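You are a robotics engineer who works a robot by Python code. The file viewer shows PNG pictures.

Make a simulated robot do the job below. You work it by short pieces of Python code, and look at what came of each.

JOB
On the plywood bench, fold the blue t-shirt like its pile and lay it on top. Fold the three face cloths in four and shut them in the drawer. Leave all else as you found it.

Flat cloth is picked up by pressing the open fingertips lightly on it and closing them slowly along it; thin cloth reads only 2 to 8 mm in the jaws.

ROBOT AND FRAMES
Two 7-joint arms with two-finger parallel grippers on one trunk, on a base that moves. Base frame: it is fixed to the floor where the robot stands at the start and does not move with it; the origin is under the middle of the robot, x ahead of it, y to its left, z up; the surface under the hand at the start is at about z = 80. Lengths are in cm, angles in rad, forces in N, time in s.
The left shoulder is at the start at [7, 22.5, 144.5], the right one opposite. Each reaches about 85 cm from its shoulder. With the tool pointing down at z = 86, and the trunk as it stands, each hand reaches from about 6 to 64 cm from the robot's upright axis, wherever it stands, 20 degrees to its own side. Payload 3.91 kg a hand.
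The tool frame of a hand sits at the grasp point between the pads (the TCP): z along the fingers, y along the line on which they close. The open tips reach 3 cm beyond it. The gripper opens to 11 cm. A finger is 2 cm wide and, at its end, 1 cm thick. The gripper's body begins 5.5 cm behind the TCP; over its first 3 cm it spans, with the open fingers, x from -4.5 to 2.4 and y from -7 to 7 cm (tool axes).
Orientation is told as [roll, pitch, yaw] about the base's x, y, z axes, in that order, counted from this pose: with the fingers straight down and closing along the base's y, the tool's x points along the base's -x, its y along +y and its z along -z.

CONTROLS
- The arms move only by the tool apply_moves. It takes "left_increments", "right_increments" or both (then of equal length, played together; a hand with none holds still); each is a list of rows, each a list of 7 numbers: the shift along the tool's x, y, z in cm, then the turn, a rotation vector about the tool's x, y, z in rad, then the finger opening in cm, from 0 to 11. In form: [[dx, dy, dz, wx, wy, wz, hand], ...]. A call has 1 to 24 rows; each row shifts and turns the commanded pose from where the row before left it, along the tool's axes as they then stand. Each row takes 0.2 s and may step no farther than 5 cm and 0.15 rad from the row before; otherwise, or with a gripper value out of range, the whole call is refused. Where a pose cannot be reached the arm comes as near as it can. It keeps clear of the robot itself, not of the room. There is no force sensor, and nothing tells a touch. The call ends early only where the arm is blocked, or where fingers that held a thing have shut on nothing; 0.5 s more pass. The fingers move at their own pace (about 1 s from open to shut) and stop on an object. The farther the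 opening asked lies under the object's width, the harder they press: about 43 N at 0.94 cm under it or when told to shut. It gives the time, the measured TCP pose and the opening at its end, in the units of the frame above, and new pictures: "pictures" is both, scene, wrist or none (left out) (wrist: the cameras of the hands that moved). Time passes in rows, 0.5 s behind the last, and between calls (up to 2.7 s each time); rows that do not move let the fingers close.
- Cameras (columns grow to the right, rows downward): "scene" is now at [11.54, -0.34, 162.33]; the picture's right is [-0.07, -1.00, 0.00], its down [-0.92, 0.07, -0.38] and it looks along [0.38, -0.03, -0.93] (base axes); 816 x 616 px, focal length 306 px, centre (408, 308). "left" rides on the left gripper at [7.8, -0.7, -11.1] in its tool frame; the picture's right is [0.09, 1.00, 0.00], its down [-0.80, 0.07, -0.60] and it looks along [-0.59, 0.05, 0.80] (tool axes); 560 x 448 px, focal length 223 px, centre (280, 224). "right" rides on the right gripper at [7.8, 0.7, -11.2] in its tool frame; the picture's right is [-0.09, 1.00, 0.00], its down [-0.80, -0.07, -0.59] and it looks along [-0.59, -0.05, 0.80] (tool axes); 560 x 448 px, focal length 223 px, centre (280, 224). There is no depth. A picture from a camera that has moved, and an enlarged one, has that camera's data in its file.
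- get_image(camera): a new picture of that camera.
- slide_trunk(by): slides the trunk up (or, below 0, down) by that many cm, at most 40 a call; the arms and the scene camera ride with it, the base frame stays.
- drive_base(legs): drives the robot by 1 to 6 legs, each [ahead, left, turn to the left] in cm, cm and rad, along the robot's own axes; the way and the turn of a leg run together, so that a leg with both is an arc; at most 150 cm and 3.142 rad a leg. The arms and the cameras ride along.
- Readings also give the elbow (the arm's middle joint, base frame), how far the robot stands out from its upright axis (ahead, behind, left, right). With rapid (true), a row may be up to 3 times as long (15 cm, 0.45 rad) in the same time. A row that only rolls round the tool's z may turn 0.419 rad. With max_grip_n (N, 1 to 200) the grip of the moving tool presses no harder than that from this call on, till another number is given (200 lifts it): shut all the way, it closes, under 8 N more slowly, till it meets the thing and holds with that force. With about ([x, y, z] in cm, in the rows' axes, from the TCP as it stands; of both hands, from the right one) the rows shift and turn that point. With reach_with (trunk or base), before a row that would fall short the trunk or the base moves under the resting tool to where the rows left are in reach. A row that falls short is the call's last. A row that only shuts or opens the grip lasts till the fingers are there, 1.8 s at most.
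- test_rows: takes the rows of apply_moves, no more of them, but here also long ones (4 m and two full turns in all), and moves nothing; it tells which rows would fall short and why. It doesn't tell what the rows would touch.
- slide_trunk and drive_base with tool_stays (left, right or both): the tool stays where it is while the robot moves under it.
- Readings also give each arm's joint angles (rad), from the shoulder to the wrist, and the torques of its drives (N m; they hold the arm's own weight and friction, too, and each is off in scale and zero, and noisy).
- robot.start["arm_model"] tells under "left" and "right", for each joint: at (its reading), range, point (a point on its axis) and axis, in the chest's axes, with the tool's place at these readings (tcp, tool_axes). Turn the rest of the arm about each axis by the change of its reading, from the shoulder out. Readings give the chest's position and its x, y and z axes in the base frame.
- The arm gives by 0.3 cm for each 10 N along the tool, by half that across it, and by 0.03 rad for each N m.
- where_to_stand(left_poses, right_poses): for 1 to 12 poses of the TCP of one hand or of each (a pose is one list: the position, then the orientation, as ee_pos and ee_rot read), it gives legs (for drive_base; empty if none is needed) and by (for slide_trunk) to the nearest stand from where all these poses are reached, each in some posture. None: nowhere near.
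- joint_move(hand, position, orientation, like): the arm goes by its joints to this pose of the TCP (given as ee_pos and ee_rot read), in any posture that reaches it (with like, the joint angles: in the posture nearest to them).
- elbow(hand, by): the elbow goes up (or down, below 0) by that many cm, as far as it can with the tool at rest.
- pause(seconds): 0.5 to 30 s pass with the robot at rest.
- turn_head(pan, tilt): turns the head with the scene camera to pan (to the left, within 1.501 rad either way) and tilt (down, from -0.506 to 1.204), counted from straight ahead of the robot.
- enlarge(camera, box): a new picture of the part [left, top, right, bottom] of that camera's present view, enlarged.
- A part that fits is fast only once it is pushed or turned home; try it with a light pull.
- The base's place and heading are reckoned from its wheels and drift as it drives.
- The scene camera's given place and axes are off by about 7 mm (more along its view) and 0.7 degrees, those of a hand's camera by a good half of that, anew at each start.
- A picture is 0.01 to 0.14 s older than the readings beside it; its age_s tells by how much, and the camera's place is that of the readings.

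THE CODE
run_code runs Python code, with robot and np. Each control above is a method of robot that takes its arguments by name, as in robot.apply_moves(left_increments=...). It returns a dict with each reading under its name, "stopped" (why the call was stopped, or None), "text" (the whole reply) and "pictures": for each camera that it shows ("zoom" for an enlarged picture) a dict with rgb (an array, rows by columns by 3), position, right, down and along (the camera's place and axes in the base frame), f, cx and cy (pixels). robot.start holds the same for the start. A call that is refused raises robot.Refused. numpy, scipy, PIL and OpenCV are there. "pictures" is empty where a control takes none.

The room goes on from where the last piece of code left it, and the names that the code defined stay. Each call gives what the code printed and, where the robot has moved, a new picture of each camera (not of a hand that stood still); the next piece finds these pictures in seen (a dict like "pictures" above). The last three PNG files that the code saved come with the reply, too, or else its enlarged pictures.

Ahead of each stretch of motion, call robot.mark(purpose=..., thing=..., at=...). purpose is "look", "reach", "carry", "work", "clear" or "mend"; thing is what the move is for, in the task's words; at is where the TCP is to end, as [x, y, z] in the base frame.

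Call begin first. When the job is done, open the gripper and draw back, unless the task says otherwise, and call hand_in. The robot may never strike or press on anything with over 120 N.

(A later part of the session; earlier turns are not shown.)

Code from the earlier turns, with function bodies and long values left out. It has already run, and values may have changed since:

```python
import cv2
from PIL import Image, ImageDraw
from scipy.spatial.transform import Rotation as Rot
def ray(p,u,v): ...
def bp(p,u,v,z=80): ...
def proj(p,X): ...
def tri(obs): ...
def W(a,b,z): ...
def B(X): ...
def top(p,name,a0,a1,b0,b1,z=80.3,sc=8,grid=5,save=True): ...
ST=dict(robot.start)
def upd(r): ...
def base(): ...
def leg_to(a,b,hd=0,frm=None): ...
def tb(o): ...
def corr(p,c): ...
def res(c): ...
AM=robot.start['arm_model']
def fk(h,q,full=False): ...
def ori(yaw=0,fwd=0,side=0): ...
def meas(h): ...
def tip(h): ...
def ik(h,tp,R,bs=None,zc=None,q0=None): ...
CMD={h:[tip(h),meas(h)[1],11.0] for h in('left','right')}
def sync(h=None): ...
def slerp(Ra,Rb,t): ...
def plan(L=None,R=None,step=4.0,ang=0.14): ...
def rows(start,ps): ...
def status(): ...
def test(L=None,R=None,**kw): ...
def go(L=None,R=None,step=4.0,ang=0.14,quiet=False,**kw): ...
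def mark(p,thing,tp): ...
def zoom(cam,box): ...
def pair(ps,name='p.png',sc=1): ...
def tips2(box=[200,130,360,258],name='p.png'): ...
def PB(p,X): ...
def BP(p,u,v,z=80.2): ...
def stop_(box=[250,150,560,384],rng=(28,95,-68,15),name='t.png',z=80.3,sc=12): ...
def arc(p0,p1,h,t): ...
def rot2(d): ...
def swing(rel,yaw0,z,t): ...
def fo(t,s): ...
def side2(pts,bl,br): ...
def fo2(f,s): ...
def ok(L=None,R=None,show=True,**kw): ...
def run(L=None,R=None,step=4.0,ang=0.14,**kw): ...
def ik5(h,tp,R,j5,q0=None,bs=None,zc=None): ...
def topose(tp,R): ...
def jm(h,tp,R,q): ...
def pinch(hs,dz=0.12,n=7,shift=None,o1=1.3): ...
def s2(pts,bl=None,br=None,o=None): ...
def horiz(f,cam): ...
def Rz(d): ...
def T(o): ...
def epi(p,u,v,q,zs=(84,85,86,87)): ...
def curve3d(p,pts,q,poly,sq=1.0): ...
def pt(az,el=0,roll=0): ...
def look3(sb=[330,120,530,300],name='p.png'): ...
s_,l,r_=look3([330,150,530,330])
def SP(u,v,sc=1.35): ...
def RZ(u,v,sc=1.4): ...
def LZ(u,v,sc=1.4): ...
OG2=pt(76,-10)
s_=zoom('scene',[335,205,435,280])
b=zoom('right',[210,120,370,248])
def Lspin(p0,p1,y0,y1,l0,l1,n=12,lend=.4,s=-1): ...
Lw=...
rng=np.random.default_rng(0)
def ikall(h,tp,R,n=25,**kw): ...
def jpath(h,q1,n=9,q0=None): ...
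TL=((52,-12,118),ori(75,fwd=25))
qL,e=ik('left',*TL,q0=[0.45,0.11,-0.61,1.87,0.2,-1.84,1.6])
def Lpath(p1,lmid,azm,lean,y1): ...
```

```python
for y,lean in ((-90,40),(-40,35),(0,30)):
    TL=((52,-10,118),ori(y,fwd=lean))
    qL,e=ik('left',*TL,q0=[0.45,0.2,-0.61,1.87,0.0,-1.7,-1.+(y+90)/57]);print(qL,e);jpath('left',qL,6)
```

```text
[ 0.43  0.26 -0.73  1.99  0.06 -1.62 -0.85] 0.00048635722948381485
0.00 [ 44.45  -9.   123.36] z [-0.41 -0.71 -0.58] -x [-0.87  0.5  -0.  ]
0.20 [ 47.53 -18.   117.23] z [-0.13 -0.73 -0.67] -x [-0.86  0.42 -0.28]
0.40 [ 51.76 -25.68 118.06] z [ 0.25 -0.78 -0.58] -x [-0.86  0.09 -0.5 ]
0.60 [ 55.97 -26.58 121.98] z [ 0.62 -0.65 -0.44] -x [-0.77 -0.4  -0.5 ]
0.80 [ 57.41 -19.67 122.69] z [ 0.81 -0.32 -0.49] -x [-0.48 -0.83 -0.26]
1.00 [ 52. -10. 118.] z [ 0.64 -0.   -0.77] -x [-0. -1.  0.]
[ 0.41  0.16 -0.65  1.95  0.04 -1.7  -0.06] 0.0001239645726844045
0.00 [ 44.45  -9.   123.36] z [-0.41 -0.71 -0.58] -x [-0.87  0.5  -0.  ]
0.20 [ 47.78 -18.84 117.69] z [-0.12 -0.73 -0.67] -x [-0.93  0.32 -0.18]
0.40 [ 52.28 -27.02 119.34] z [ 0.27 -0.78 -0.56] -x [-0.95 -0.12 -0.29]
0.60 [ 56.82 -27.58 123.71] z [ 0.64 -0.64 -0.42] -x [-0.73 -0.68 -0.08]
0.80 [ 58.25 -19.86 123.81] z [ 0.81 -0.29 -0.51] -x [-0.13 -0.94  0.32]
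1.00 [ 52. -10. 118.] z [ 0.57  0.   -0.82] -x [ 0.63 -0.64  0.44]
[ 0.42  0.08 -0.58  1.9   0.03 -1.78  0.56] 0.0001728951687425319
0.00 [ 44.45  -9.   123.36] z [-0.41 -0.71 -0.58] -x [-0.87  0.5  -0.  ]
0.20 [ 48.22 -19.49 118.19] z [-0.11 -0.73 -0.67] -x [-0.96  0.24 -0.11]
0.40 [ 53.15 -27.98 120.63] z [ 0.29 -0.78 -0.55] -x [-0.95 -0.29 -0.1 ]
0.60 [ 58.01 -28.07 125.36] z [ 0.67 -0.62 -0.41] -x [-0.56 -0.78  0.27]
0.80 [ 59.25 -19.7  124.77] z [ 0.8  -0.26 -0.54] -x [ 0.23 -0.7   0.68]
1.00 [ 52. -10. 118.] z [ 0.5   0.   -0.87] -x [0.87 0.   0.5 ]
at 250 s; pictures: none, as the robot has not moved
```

```python
mark('mend','pink face cloth',(52,-10,118))
c=CMD['right'][0]
run(None,[(None,None,2.2),(c-5*OG2[:,2],None,2.4,2),((36,-33,96),pt(55,-5),2.8)])
TL=((52,-10,118),ori(-50,fwd=36))
qL,e=ik('left',*TL,q0=[0.45,0.2,-0.61,1.87,0.0,-1.7,-.25]);jm('left',*TL,qL);status()
Lw=[((52,-10,118),ori(10,fwd=28),0),((52,-10,118),ori(70,fwd=25),0)]
run(Lw,None,ang=0.149)
upd(robot.pause(seconds=1.5))
s_=zoom('scene',[310,140,510,320]);Image.fromarray(s_['rgb']).save('s.png')
l=robot.get_image(camera='left')['pictures']['left'];b=zoom('right',[130,0,430,240]);pair([l,b],sc=1.4)
```

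```text
left tip [ 45.03  -8.65 123.01] err [0.03 0.35 0.01] rot err 0.004 open 0.27 q [ 1.56  0.66 -1.59  1.37 -1.27  0.93 -1.24] tq [18.57  0.01  9.32  0.88  0.62  1.27 -0.16]
right tip [ 35.97 -32.89  95.88] err [-0.03  0.11 -0.12] rot err 0.003 open 2.86 q [-0.18  0.95 -0.79  1.45  0.13  0.87  0.56] tq [ 3.5   6.2   3.39  4.2   0.99  1.43 -0.12]
base [ -2.88 -13.81  -0.01] chest z 144.32 t 254.2
Traceback (most recent call last):
  File "code94", line 5, in <module>
    qL,e=ik('left',*TL,q0=[0.45,0.2,-0.61,1.87,0.0,-1.7,-.25]);jm('left',*TL,qL);status()
                                                               ~~^^^^^^^^^^^^^^^
  File "code44", line 10, in jm
    p,o=topose(tp,R);r=upd(robot.joint_move(hand=h,position=p,orientation=o,like=[float(x) for x in q]));sync(h);return r
                           ~~~~~~~~~~~~~~~~^^^^^^^^^^^^^^^^^^^^^^^^^^^^^^^^^^^^^^^^^^^^^^^^^^^^^^^^^^^^
Refused: it found no way there; nothing moved
at 254 s; pictures: scene, right
```

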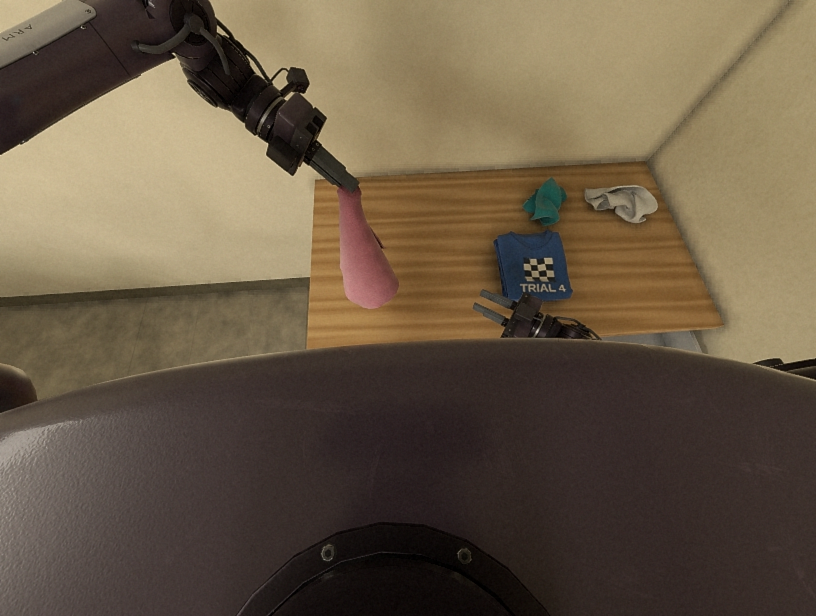

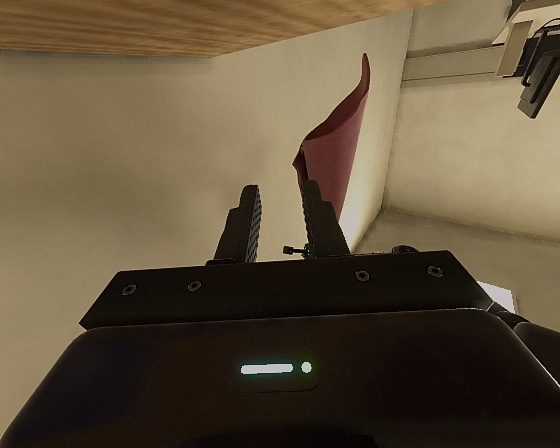

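```python
Lw=[((48,-9,122),Rz(-80)@ori(-90,fwd=55),0),((51,-8,120),Rz(-40)@ori(-90,fwd=52),0),((52,-8,118),ori(-90,fwd=50),0)]
run(Lw,None,ang=0.149);print(B(ST['left_elbow']))
Lw=[((52,-10,118),ori(-40,fwd=35),0),((52,-10,118),ori(10,fwd=28),0),((52,-10,118),ori(70,fwd=25),0)]
print(ok(Lw,None,ang=0.149))
```

```text
left tip [ 51.97  -7.61 118.08] err [-0.03  0.39  0.08] rot err 0.002 open 0.27 q [ 1.31  0.52 -1.44  1.98 -1.48 -1.08  1.34] tq [15.3  -0.96  9.06  2.02  0.46 -1.07 -0.06]
right tip [ 35.96 -32.83  95.9 ] err [-0.04  0.17 -0.1 ] rot err 0.003 open 2.86 q [-0.18  0.95 -0.79  1.45  0.13  0.86  0.56] tq [ 3.82  6.24  3.39  4.19  1.    1.46 -0.07]
base [ -2.88 -13.82  -0.01] chest z 144.34 t 259.6
[ 30.47  22.01 137.5 ]
21 rows: left hand would fall short: row 14, 15, 16, 17, 18, 19, 20, 21 (row 14: joint 5, 7 at its end (1 is at the shoulder); short by 0.1 cm and 0.122 rad; another posture of the arm reaches the last pose; with reach_with the robot looks for a place from which the rows are in reach)
False
at 260 s; pictures: scene, left
```

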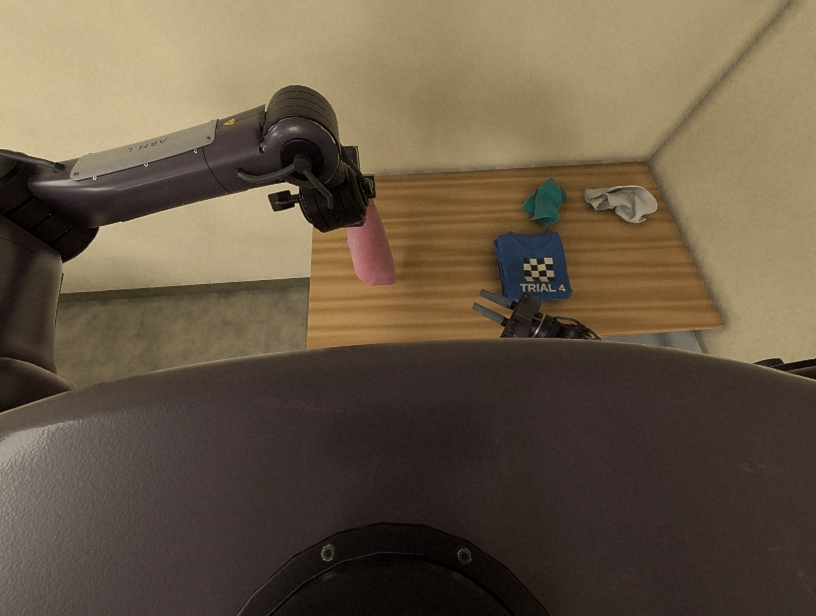

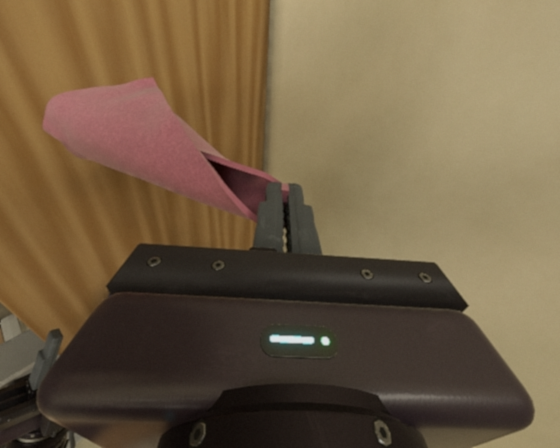

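```python
upd(robot.elbow(hand='left',by=-18));sync('left');status();print(B(ST['left_elbow']))
Lw=[((52,-10,118),ori(-40,fwd=35),0),((52,-10,118),ori(10,fwd=28),0),((52,-10,118),ori(70,fwd=25),0)]
print(ok(Lw,None,ang=0.149))
```

```text
left tip [ 52.04  -7.7  117.98] err [0. 0. 0.] rot err 0.000 open 0.27 q [ 1.3   0.52 -1.44  1.98 -1.47 -1.08  1.33] tq [15.55 -0.7   8.65  2.25  0.31 -0.91 -0.05]
right tip [ 35.97 -32.88  95.9 ] err [-0.03  0.12 -0.1 ] rot err 0.004 open 2.86 q [-0.18  0.95 -0.79  1.45  0.13  0.86  0.56] tq [ 3.42  6.24  3.47  4.52  1.02  1.33 -0.08]
base [ -2.88 -13.81  -0.01] chest z 144.33 t 263.0
[ 30.44  21.91 137.4 ]
21 rows: left hand would fall short: row 13, 14, 15, 16, 17, 18, 19, 20, 21 (row 13: joint 5, 7 at its end (1 is at the shoulder); short by 0.1 cm and 0.052 rad; another posture of the arm reaches the last pose; with reach_with the robot looks for a place from which the rows are in reach)
False
at 263 s; pictures: scene
```

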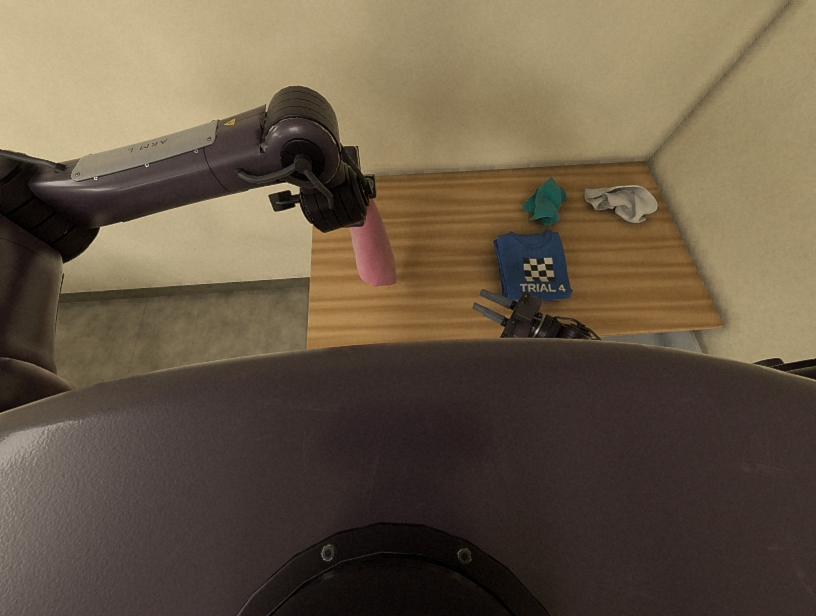

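```python
q=None
for j5 in np.arange(-1.4,0.8,.3):
    q,e,el=ik5('left',*CMD['left'][:2],j5,q);print(q,'%.2f'%e,el)
TL=((52,-10,118),ori(-50,fwd=36))
qL,e=ik('left',*TL,q0=[0.45,0.2,-0.61,1.87,0.0,-1.7,-.25]);print(qL);jpath('left',qL,6)
TL2=((52,-10,118),ori(70,fwd=25))
qL2,e=ik('left',*TL2,q0=[0.45,0.2,-0.61,1.87,0.2,-1.8,1.6]);print(qL2);jpath('left',qL2,9)
```

```text
[ 1.37  0.53 -1.53  1.97 -1.4  -1.04  1.33] 0.00 [32.98 35.83 -5.04]
[ 1.92  0.34 -2.12  2.02 -1.1  -0.74  1.64] 0.00 [33.99 30.71  9.17]
[ 2.25  0.   -2.47  2.05 -0.8  -0.55  1.91] 0.00 [30.82 21.29 17.78]
[ 2.31 -0.08 -2.54  2.06 -0.71 -0.51  1.96] 0.22 [29.56 18.92 19.1 ]
[ 2.32 -0.07 -2.54  2.06 -0.7  -0.51  1.95] 0.52 [29.56 19.31 19.17]
[ 2.32 -0.05 -2.54  2.06 -0.69 -0.51  1.93] 0.82 [29.58 19.72 19.21]
[ 2.32 -0.04 -2.54  2.06 -0.68 -0.51  1.91] 1.11 [29.61 20.17 19.23]
[ 2.31 -0.02 -2.54  2.06 -0.66 -0.51  1.89] 1.40 [29.66 20.64 19.22]
[ 0.41  0.18 -0.66  1.96  0.02 -1.68 -0.21]
0.00 [ 51.68  -7.99 118.35] z [ 0.77 -0.   -0.64] -x [-0. -1. -0.]
0.20 [ 51.24 -15.9  120.1 ] z [ 0.8  -0.17 -0.58] -x [-0.08 -0.98  0.17]
0.40 [ 51.68 -19.5  122.83] z [ 0.82 -0.21 -0.53] -x [-0.05 -0.95  0.31]
0.60 [ 52.8  -18.83 124.18] z [ 0.82 -0.15 -0.55] -x [ 0.09 -0.91  0.4 ]
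0.80 [ 53.41 -15.07 122.61] z [ 0.76 -0.06 -0.65] -x [ 0.3  -0.85  0.43]
1.00 [ 52. -10. 118.] z [ 0.59  0.   -0.81] -x [ 0.52 -0.77  0.38]
[ 0.47  0.05 -0.6   1.85  0.23 -1.85  1.61]
0.00 [ 51.68  -7.99 118.35] z [ 0.77 -0.   -0.64] -x [-0. -1. -0.]
0.12 [ 52.09 -14.07 120.28] z [ 0.81 -0.12 -0.58] -x [ 0.08 -0.95  0.31]
0.25 [ 52.69 -18.04 122.91] z [ 0.84 -0.18 -0.52] -x [ 0.2  -0.78  0.59]
0.38 [ 53.57 -19.78 125.38] z [ 0.86 -0.17 -0.48] -x [ 0.33 -0.53  0.78]
0.50 [ 54.57 -19.5  126.89] z [ 0.86 -0.12 -0.49] -x [ 0.46 -0.2   0.86]
0.62 [ 55.33 -17.68 126.9 ] z [ 0.83 -0.04 -0.56] -x [0.56 0.16 0.82]
0.75 [ 55.39 -15.02 125.21] z [ 0.75  0.02 -0.66] -x [0.57 0.49 0.66]
0.88 [ 54.34 -12.25 122.06] z [ 0.61  0.04 -0.79] -x [0.49 0.76 0.41]
1.00 [ 52. -10. 118.] z [ 0.42  0.   -0.91] -x [0.31 0.94 0.14]
at 263 s; pictures: none, as the robot has not moved
```

```python
jm('left',*TL,qL);status()
Lw=[((52,-10,118),ori(10,fwd=28),0),((52,-10,118),ori(70,fwd=25),0)]
run(Lw,None,ang=0.149)
upd(robot.pause(seconds=1.5))
s_=zoom('scene',[310,140,510,320]);Image.fromarray(s_['rgb']).save('s.png')
l=robot.get_image(camera='left')['pictures']['left'];b=zoom('right',[130,0,430,240]);pair([l,b],sc=1.4)
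```

```text
Traceback (most recent call last):
  File "code98", line 1, in <module>
    jm('left',*TL,qL);status()
    ~~^^^^^^^^^^^^^^^
  File "code44", line 10, in jm
    p,o=topose(tp,R);r=upd(robot.joint_move(hand=h,position=p,orientation=o,like=[float(x) for x in q]));sync(h);return r
                           ~~~~~~~~~~~~~~~~^^^^^^^^^^^^^^^^^^^^^^^^^^^^^^^^^^^^^^^^^^^^^^^^^^^^^^^^^^^^
Refused: it found no way there; nothing moved
at 264 s; pictures: scene
```

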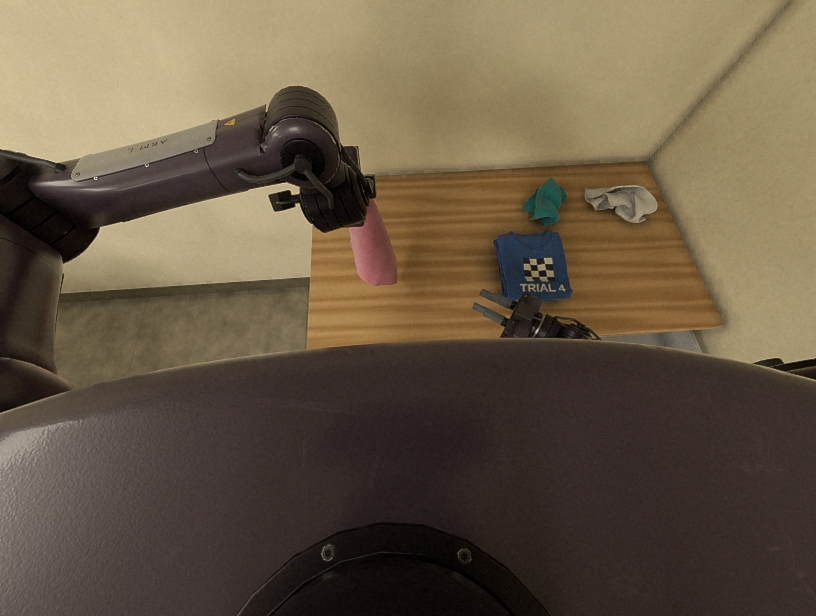

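```python
done=False
for tp_,y,lean in (((52,-10,118),70,25),((52,-6,118),0,30),((54,-2,118),-90,50),((52,-8,118),-90,50),((56,2,117),-40,40)):
    R_=ori(y,fwd=lean);q,e=ik('left',tp_,R_,q0=[0.5,0.3,-0.7,1.87,0.0,-1.6,-1.+(y+90)/57])
    try:
        jm('left',tp_,R_,q);print('moved',tp_,y,lean);done=True;break
    except robot.Refused as ex: print(tp_,y,q,ex)
status()
```

```text
(52, -10, 118) 70 [ 0.44  0.02 -0.54  1.85  0.07 -1.85  1.71] it found no way there; nothing moved
(52, -6, 118) 0 [ 0.35  0.11 -0.49  1.97  0.06 -1.77  0.44] it found no way there; nothing moved
moved (54, -2, 118) -90 50
left tip [ 54.02  -2.01 118.02] err [0. 0. 0.] rot err 0.000 open 0.27 q [ 0.27  0.47 -0.6   2.11  0.06 -1.36 -0.89] tq [11.54  0.61  4.73  8.    0.72  1.09  0.02]
right tip [ 35.96 -32.86  95.91] err [-0.04  0.14 -0.09] rot err 0.003 open 2.86 q [-0.18  0.95 -0.79  1.45  0.13  0.87  0.56] tq [ 3.33  6.71  3.43  4.55  1.01  1.31 -0.05]
base [ -2.88 -13.81  -0.01] chest z 144.36 t 267.1
at 267 s; pictures: scene, left
```

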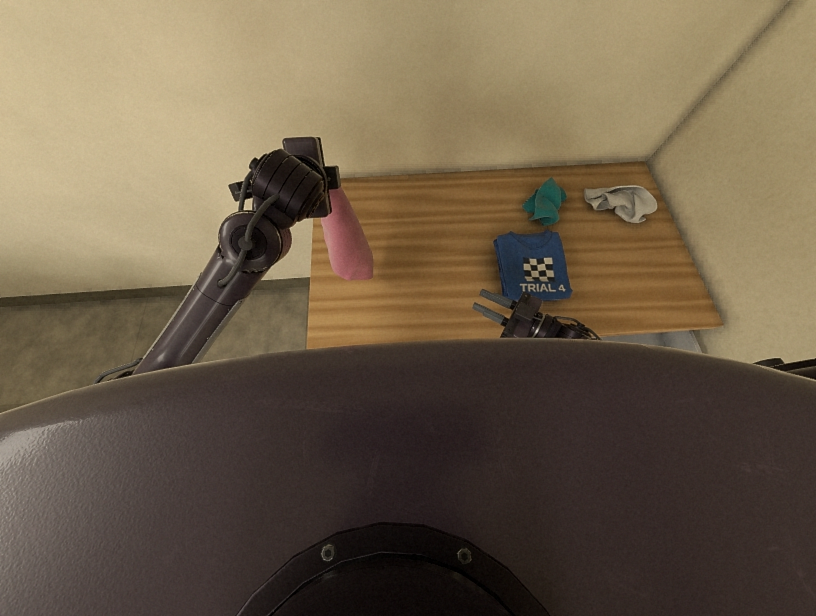

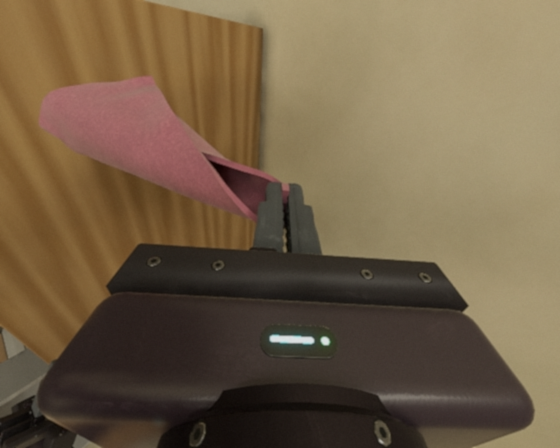

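```python
for tp_,lean in (((54,-3,118),27),((54,0,117.5),27),((54,0,117.5),33)):
    Lw=[(tp_,ori(-40,fwd=37),0),(tp_,ori(10,fwd=lean+3),0),(tp_,ori(70,fwd=lean),0)]
    if ok(Lw,None,ang=0.149): break
run(Lw,None,ang=0.149)
upd(robot.pause(seconds=1.5))
s_=zoom('scene',[270,140,470,320]);Image.fromarray(s_['rgb']).save('s.png')
l=robot.get_image(camera='left')['pictures']['left'];b=zoom('right',[130,0,430,240]);pair([l,b],sc=1.4)
```

```text
left tip [ 54.    -3.   117.94] err [ 0.   -0.   -0.06] rot err 0.007 open 0.27 q [ 0.39  0.1  -0.44  1.92  0.26 -1.8   1.43] tq [13.26 -1.6   2.24  8.43  0.12  1.02 -0.07]
right tip [ 35.97 -32.88  95.9 ] err [-0.03  0.12 -0.1 ] rot err 0.003 open 2.86 q [-0.18  0.95 -0.79  1.45  0.13  0.86  0.56] tq [ 3.29  6.4   3.43  4.32  1.01  1.36 -0.05]
base [ -2.88 -13.81  -0.01] chest z 144.26 t 276.2
at 279 s; pictures: scene, left, s.png, p.png
```

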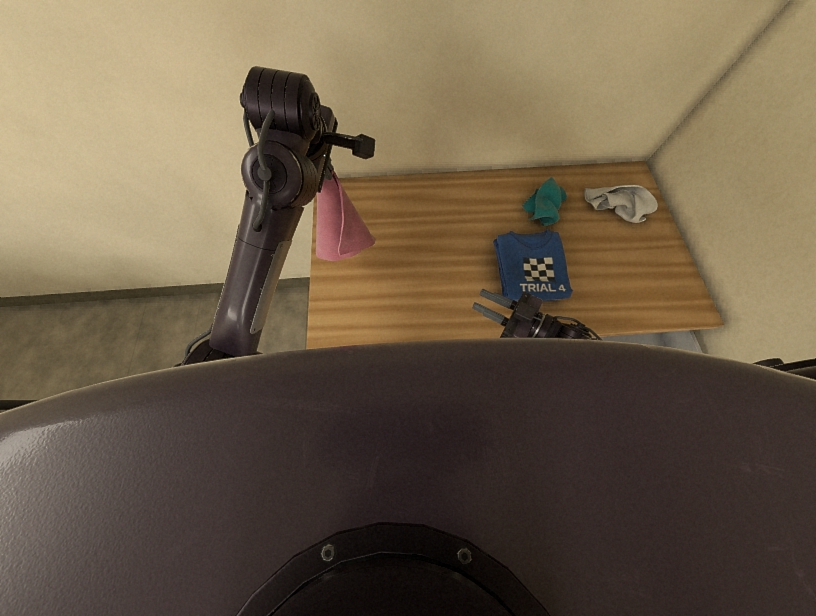

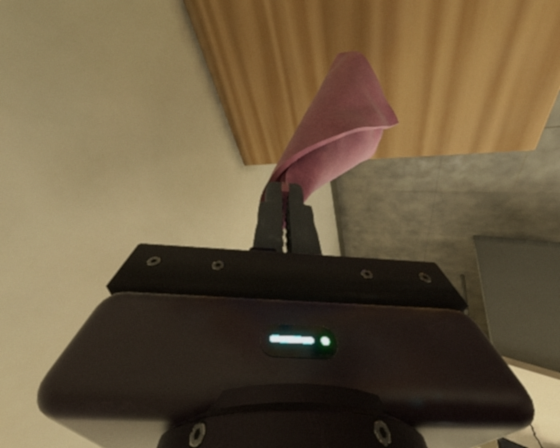

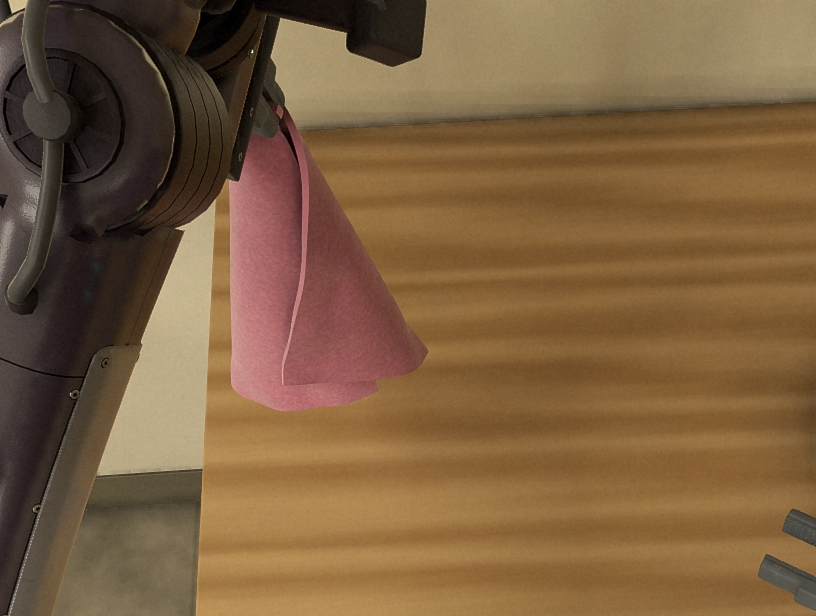

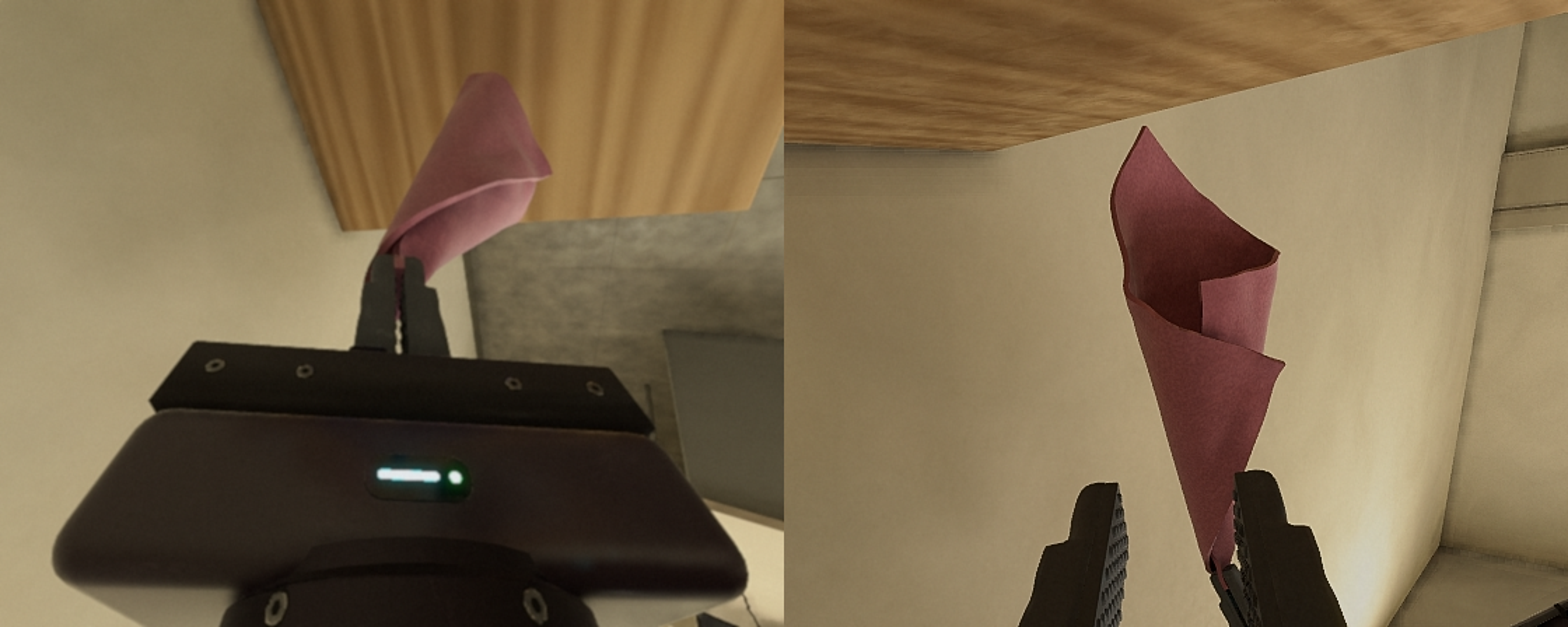

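```python
print('A');tb([(b,*RZ(1201,280)),(s_,378,390)])
print('C');tb([(b,*RZ(1284,364)),(s_,283,384),(l,*LZ(550,175))])
print('C lower edge');curve3d(s_,[(320,383),(360,380),(400,375),(420,365),(427,352)],b,[(1284-784,364),(1240-784,345),(1201-784,333),(1165-784,318),(1135-784,300),(1125-784,285),(1122-784,250)],1.4)
print('A lower edge');curve3d(s_,[(378,390),(345,403),(310,408),(280,410),(245,397),(232,380)],b,[(1201-784,280),(1235-784,275),(1265-784,264),(1279-784,253),(1250-784,235),(1210-784,207)],1.4)
print(BP(b,*RZ(1143,127),83))
b2=zoom('right',[260,60,400,172]);s2_=zoom('scene',[305,215,395,283]);pair([b2,cv2.resize(s2_['rgb'],(594,448))],sc=1.35)
```

```text
A
[52.48 -5.44 92.35] [0.25 0.25]
C
[48.72 -0.32 99.08] [0.01 0.72 0.72]
C lower edge
(320, 383) [49.32 -2.   98.26] 0.02 [484. 357.]
(360, 380) [50.3  -4.63 96.88] 0.02 [454. 344.]
(400, 375) [51.2  -7.41 95.78] 0.02 [424. 335.]
(420, 365) [52.6  -8.83 94.82] 0.01 [395. 324.]
(427, 352) [54.36 -9.33 93.89] 0.00 [368. 310.]
A lower edge
(378, 390) [52.2  -5.34 92.42] 0.01 [424. 279.]
(345, 403) [51.21 -2.77 92.39] 0.02 [455. 274.]
(310, 408) [51.11 -0.06 92.19] 0.00 [474. 267.]
(280, 410) [51.26  2.3  91.92] 0.00 [486. 260.]
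(245, 397) [53.22  5.29 90.97] 0.01 [482. 245.]
(232, 380) [55.39  6.59 90.19] 0.00 [466. 235.]
[57.76 -3.95 83.  ]
at 281 s; pictures: p.png
```

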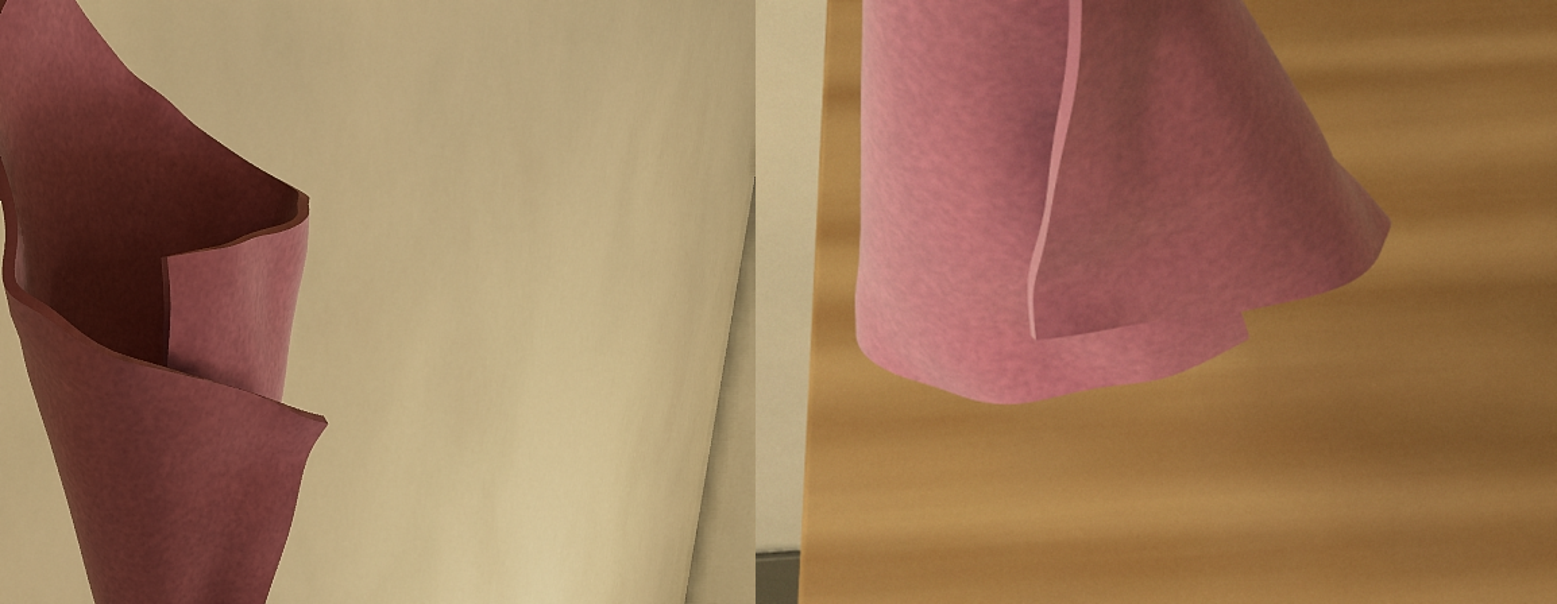

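```python
HL=Rz(-20)@ori(70,fwd=38)
Lw=[((51,-4,120),slerp(ori(70,fwd=27),HL,.5),0),((47,-5,122),HL,0),None,None]
Rw=[((37,-31,98),pt(60,-3,45),2.6),((39,-28,99),pt(68,0,90),2.6),((41,-25,98.5),pt(76,2,135),2.6),((43.5,-20,97),pt(85,5,180),2.6)]
print(ok(Lw,Rw,ang=0.149))
print(ok(Lw+[None],Rw+[((45,-5,97.5),pt(88,6,180),2.6)],ang=0.149))
q=None
for w in Rw: q,e=ik('right',w[0],w[1],q0=q);print(q,e)
for w in [((45,-5,97.5),pt(88,6,180)),((45,-15,103),Rz(88)@ori(180,fwd=50)),((45,-25,108),ori(-90,fwd=0,side=20)),((45,-25,108),ori(-90,fwd=25,side=10)),((38,-25,82),ori(-90,fwd=45,side=10))]:
    q,e=ik('right',w[0],w[1],q0=q);print(q,e)
```

```text
True
True
[ 0.02  0.99 -1.01  1.45  0.22  0.88 -0.12] 0.0006680716340507998
[ 0.3   0.94 -1.29  1.35  0.29  0.97 -0.8 ] 0.0007689722031026573
[ 0.53  0.79 -1.56  1.14  0.47  1.08 -1.39] 0.0006570475870778116
[ 0.59  0.46 -1.62  0.7   0.65  1.31 -1.94] 0.0020700918131891744
[ 0.65  0.12 -1.66  0.49  0.52  1.22 -2.02] 0.0014458047400629829
[ 1.39  0.7  -2.06  1.6  -0.26  0.37 -2.14] 0.0028290338355540434
[ 1.8   0.69 -2.17  1.77 -0.78  0.26 -2.05] 0.000662385147578072
[ 1.82  0.69 -2.23  2.07 -0.74 -0.42 -1.92] 0.0010684106017267113
[ 0.93  0.42 -2.52  1.46  0.6  -0.89 -2.73] 0.004983557337507767
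at 282 s; pictures: scene
```

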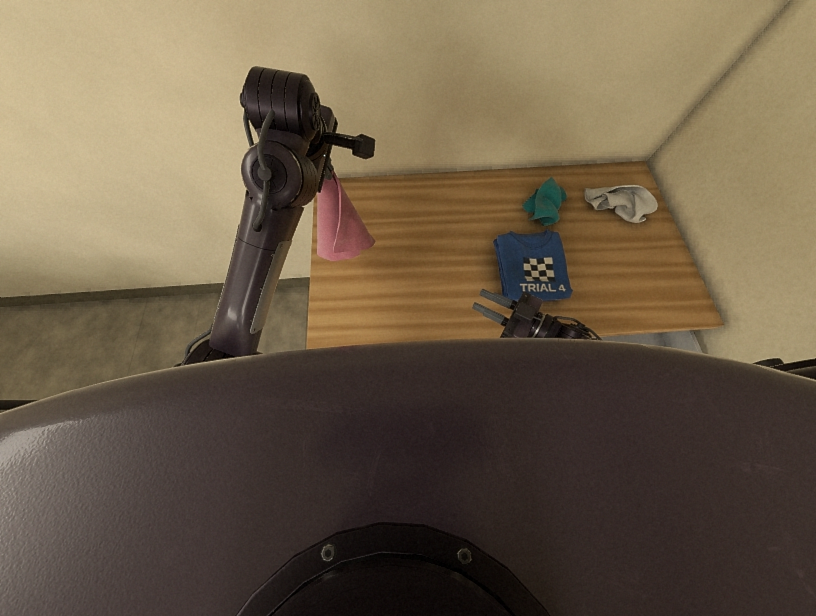

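```python
for tp_,az,y0,lean in (((52,-8,118),40,125,30),((52,-8,118),50,125,30),((52,-10,118),60,115,30),((52,-6,118),30,140,32),((50,-12,118),40,125,32)):
    H=Rz(az)@ori(y0,fwd=lean)
    Lw=[((np.array(tp_)+[54,-3,118])/2,Rz(az/2)@ori((70+y0)/2,fwd=lean),0),(tp_,H,0)]
    print(tp_,az,y0,ok(Lw,None,ang=0.149,show=False),ik('left',tp_,H))
for az in (0,15): print(ik('right',(52,-12,99),pt(az,-10)))
```

```text
(52, -8, 118) 40 125 False (array([ 0.82,  0.23, -1.11,  1.63,  0.85, -1.96,  2.95]), 3.773676036807476)
(52, -8, 118) 50 125 False (array([ 0.87,  0.16, -1.15,  1.47,  1.  , -1.96,  2.95]), 6.249234854966306)
(52, -10, 118) 60 115 False (array([ 0.92,  0.  , -1.13,  1.22,  0.95, -1.96,  2.95]), 7.463828790900184)
(52, -6, 118) 30 140 False (array([ 0.85,  0.33, -1.19,  1.74,  1.05, -1.96,  2.95]), 2.4381287048907456)
(50, -12, 118) 40 125 False (array([ 0.88,  0.15, -1.25,  1.57,  0.97, -1.96,  2.95]), 5.32882942881492)
(array([-0.06, -0.15, -0.72,  1.23,  0.74,  0.13,  0.08]), 0.0016568432502552428)
(array([-0.02,  0.11, -0.8 ,  1.38,  0.52,  0.04,  0.2 ]), 0.0014234917447881704)
at 282 s; pictures: scene
```

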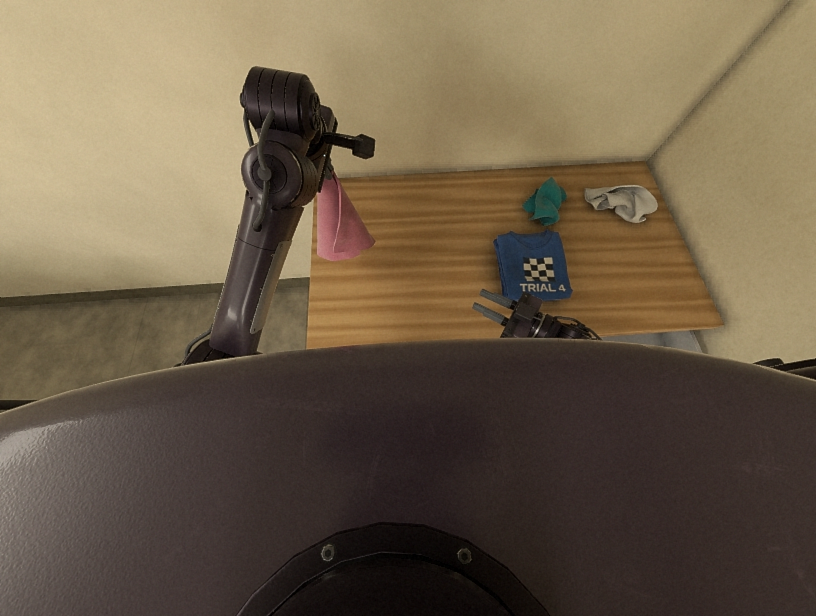

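```python
for tp_,az,y0,lean in (((53,-8,118),0,165,30),((53,-8,118),0,155,30),((53,-6,118),8,155,30),((53,-4,118),0,165,30),((53,-8,118),0,145,30),((53,-4,118),0,175,32)):
    H=Rz(az)@ori(y0,fwd=lean)
    Lw=[((np.array(tp_)+[54,-3,118])/2,Rz(az/2)@ori((70+y0)/2,fwd=lean),0),(tp_,H,0)]
    print(tp_,az,y0,ok(Lw,None,ang=0.149,show=False),ik('left',tp_,H))
for az in (-30,-15,0): print(az,ik('right',(52,-11,99),pt(az,-10)),ok(None,[((40,-20,99),pt(15,-5),2.6),(np.array((52,-11,99))-8*pt(az,-10)[:,2],pt(az,-10),2.6),((52,-11,99),pt(az,-10),2.6)]))
```

```text
(53, -8, 118) 0 165 True (array([ 0.58,  0.21, -0.83,  1.85,  0.87, -1.82,  2.86]), 0.0028240893979245563)
(53, -8, 118) 0 155 True (array([ 0.56,  0.21, -0.81,  1.85,  0.81, -1.81,  2.72]), 0.0025357222469786617)
(53, -6, 118) 8 155 True (array([ 0.61,  0.27, -0.86,  1.86,  0.81, -1.85,  2.89]), 0.002833784615974646)
(53, -4, 118) 0 165 True (array([ 0.51,  0.25, -0.72,  1.91,  0.86, -1.81,  2.78]), 0.002636705437555929)
(53, -8, 118) 0 145 True (array([ 0.55,  0.2 , -0.79,  1.86,  0.76, -1.8 ,  2.58]), 0.002256825094488236)
(53, -4, 118) 0 175 True (array([ 0.51,  0.28, -0.76,  1.92,  0.93, -1.78,  2.92]), 0.003150938252477236)
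13 rows: right hand would fall short: row 9, 10, 11, 13 (row 9: the arm would meet the robot's body; short by 0.9 cm and 0.052 rad; the last pose is in reach with the trunk moved by -5.0 cm; with reach_with the robot looks for a place from which the rows are in reach)
-30 (array([ 0.72, -0.35, -2.24,  0.52,  0.9 , -1.59,  1.49]), 0.006033860783801091) False
11 rows: right hand would fall short: row 9, 11 (row 9: the arm would meet the robot's body; short by 2.3 cm and 0.087 rad; another posture of the arm reaches the last pose; with reach_with the robot looks for a place from which the rows are in reach)
-15 (array([ 0.16, -0.35, -0.9 ,  0.8 ,  1.2 ,  0.05,  0.34]), 0.010619650618313334) False
0 (array([-0.05, -0.18, -0.72,  1.2 ,  0.74,  0.15,  0.07]), 0.0016930157632785684) True
at 282 s; pictures: scene
```

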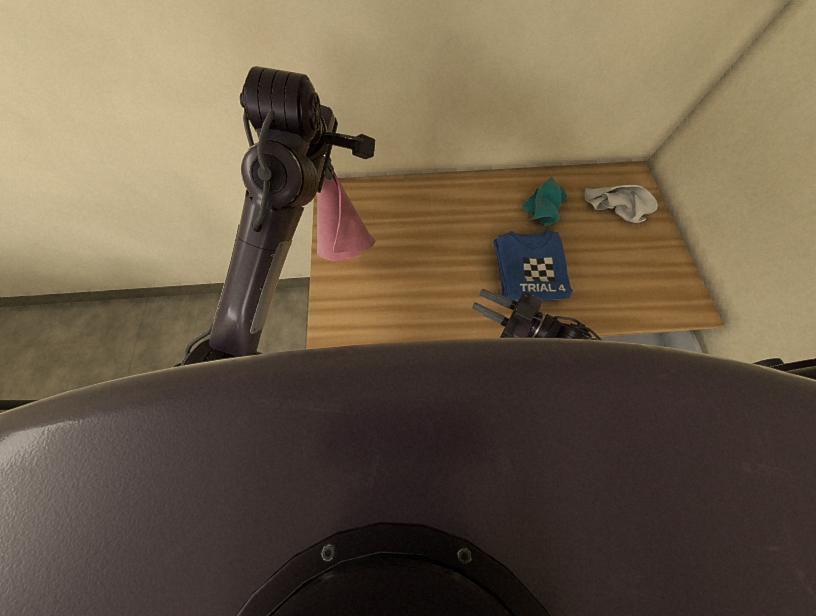

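```python
mark('reach','pink face cloth',(45,-16,99))
Lw=[((53.5,-6,118),ori(115,fwd=29),0),((53,-9,118),ori(160,fwd=30),0)]
Rw=[((37,-27,97),pt(38,-7),2.6),((38,-21,98),pt(22,-8),2.6)]
run(Lw,Rw,ang=0.12)
upd(robot.pause(seconds=1.5))
s_=zoom('scene',[300,170,450,283]);Image.fromarray(s_['rgb']).save('s.png')
l=robot.get_image(camera='left')['pictures']['left'];b=zoom('right',[130,0,430,240]);pair([l,b],sc=1.4)
```

```text
left tip [ 53.05  -8.94 117.99] err [ 0.05  0.06 -0.01] rot err 0.007 open 0.27 q [ 0.6   0.21 -0.87  1.85  0.87 -1.81  2.81] tq [13.81 -2.35  4.98  6.99 -0.11  1.   -0.07]
right tip [ 37.93 -20.88  97.91] err [-0.07  0.12 -0.09] rot err 0.004 open 2.55 q [-0.38  0.52 -0.8   1.71  0.55  0.26  0.29] tq [ 1.51  0.72  0.44  7.44  0.62  1.61 -0.05]
base [ -2.88 -13.81  -0.01] chest z 144.34 t 285.1
at 288 s; pictures: scene, right, left, s.png, p.png
```

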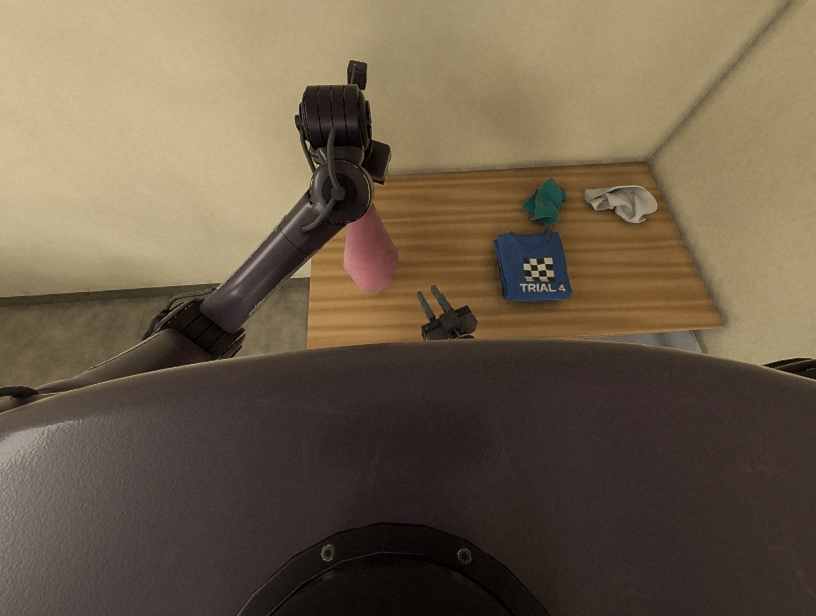

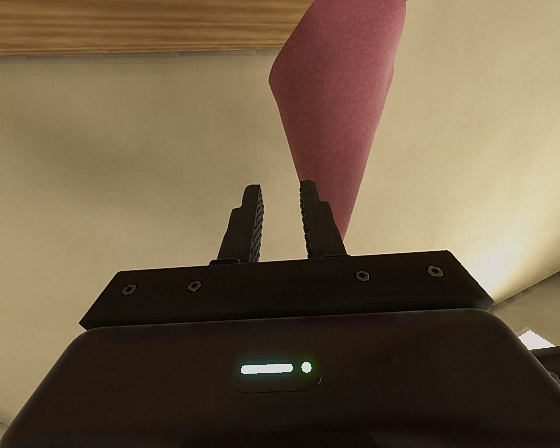

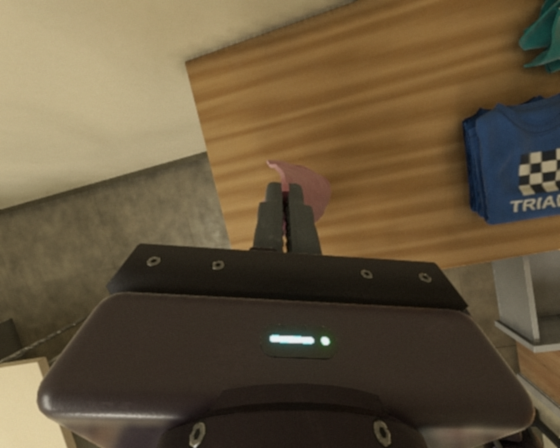

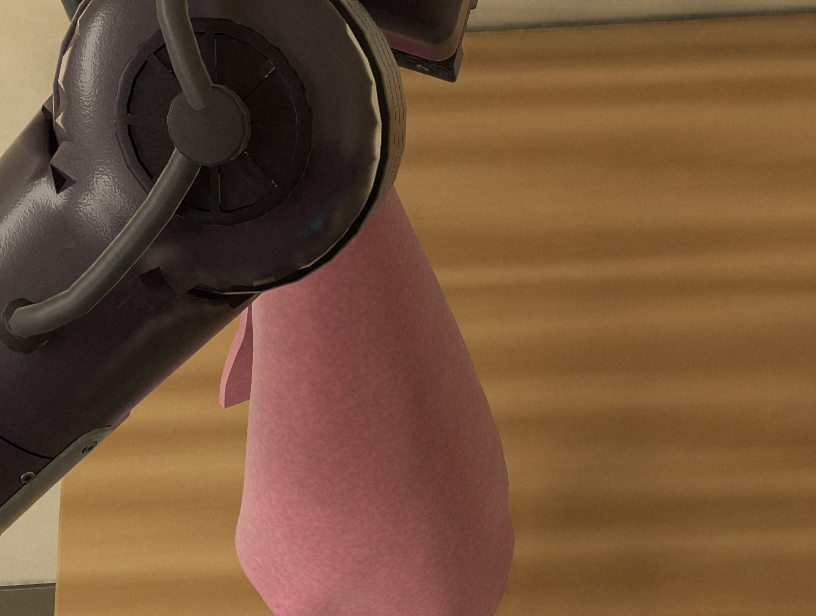

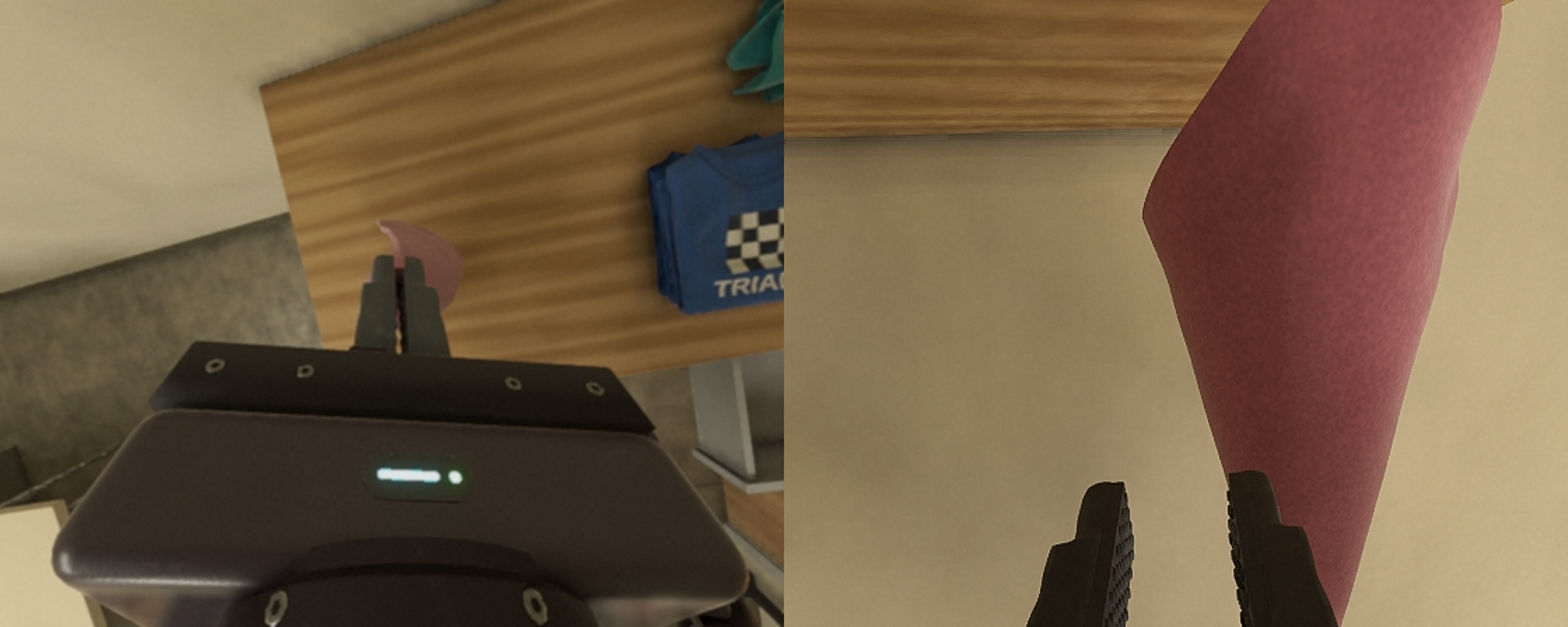

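```python
Lw=[((50,-7,120),ori(160,fwd=33),0),((46,-5,122),ori(160,fwd=36),0)]
Rw=[((42,-26,97),pt(55,-4),2.6),((48,-24,97),pt(88,0),2.6)]
run(Lw,Rw,ang=0.149)
upd(robot.pause(seconds=1.5))
s_=zoom('scene',[280,170,450,298]);Image.fromarray(s_['rgb']).save('s.png')
l=robot.get_image(camera='left')['pictures']['left'];b=zoom('right',[130,0,430,240]);pair([l,b],sc=1.4)
```

```text
left tip [ 46.09  -4.9  121.92] err [ 0.09  0.1  -0.08] rot err 0.003 open 0.27 q [ 0.62  0.51 -1.01  2.24  0.87 -1.91  3.03] tq [11.86 -0.31  5.42  5.53  0.1   1.18 -0.06]
right tip [ 47.9  -23.69  96.86] err [-0.1   0.31 -0.14] rot err 0.005 open 2.55 q [ 0.75  0.45 -1.5   0.55 -0.35  1.44  0.43] tq [10.9   2.07  2.87  1.24  0.73  1.58 -0.02]
base [ -2.88 -13.81  -0.01] chest z 144.34 t 293.3
at 296 s; pictures: scene, right, left, s.png, p.png
```

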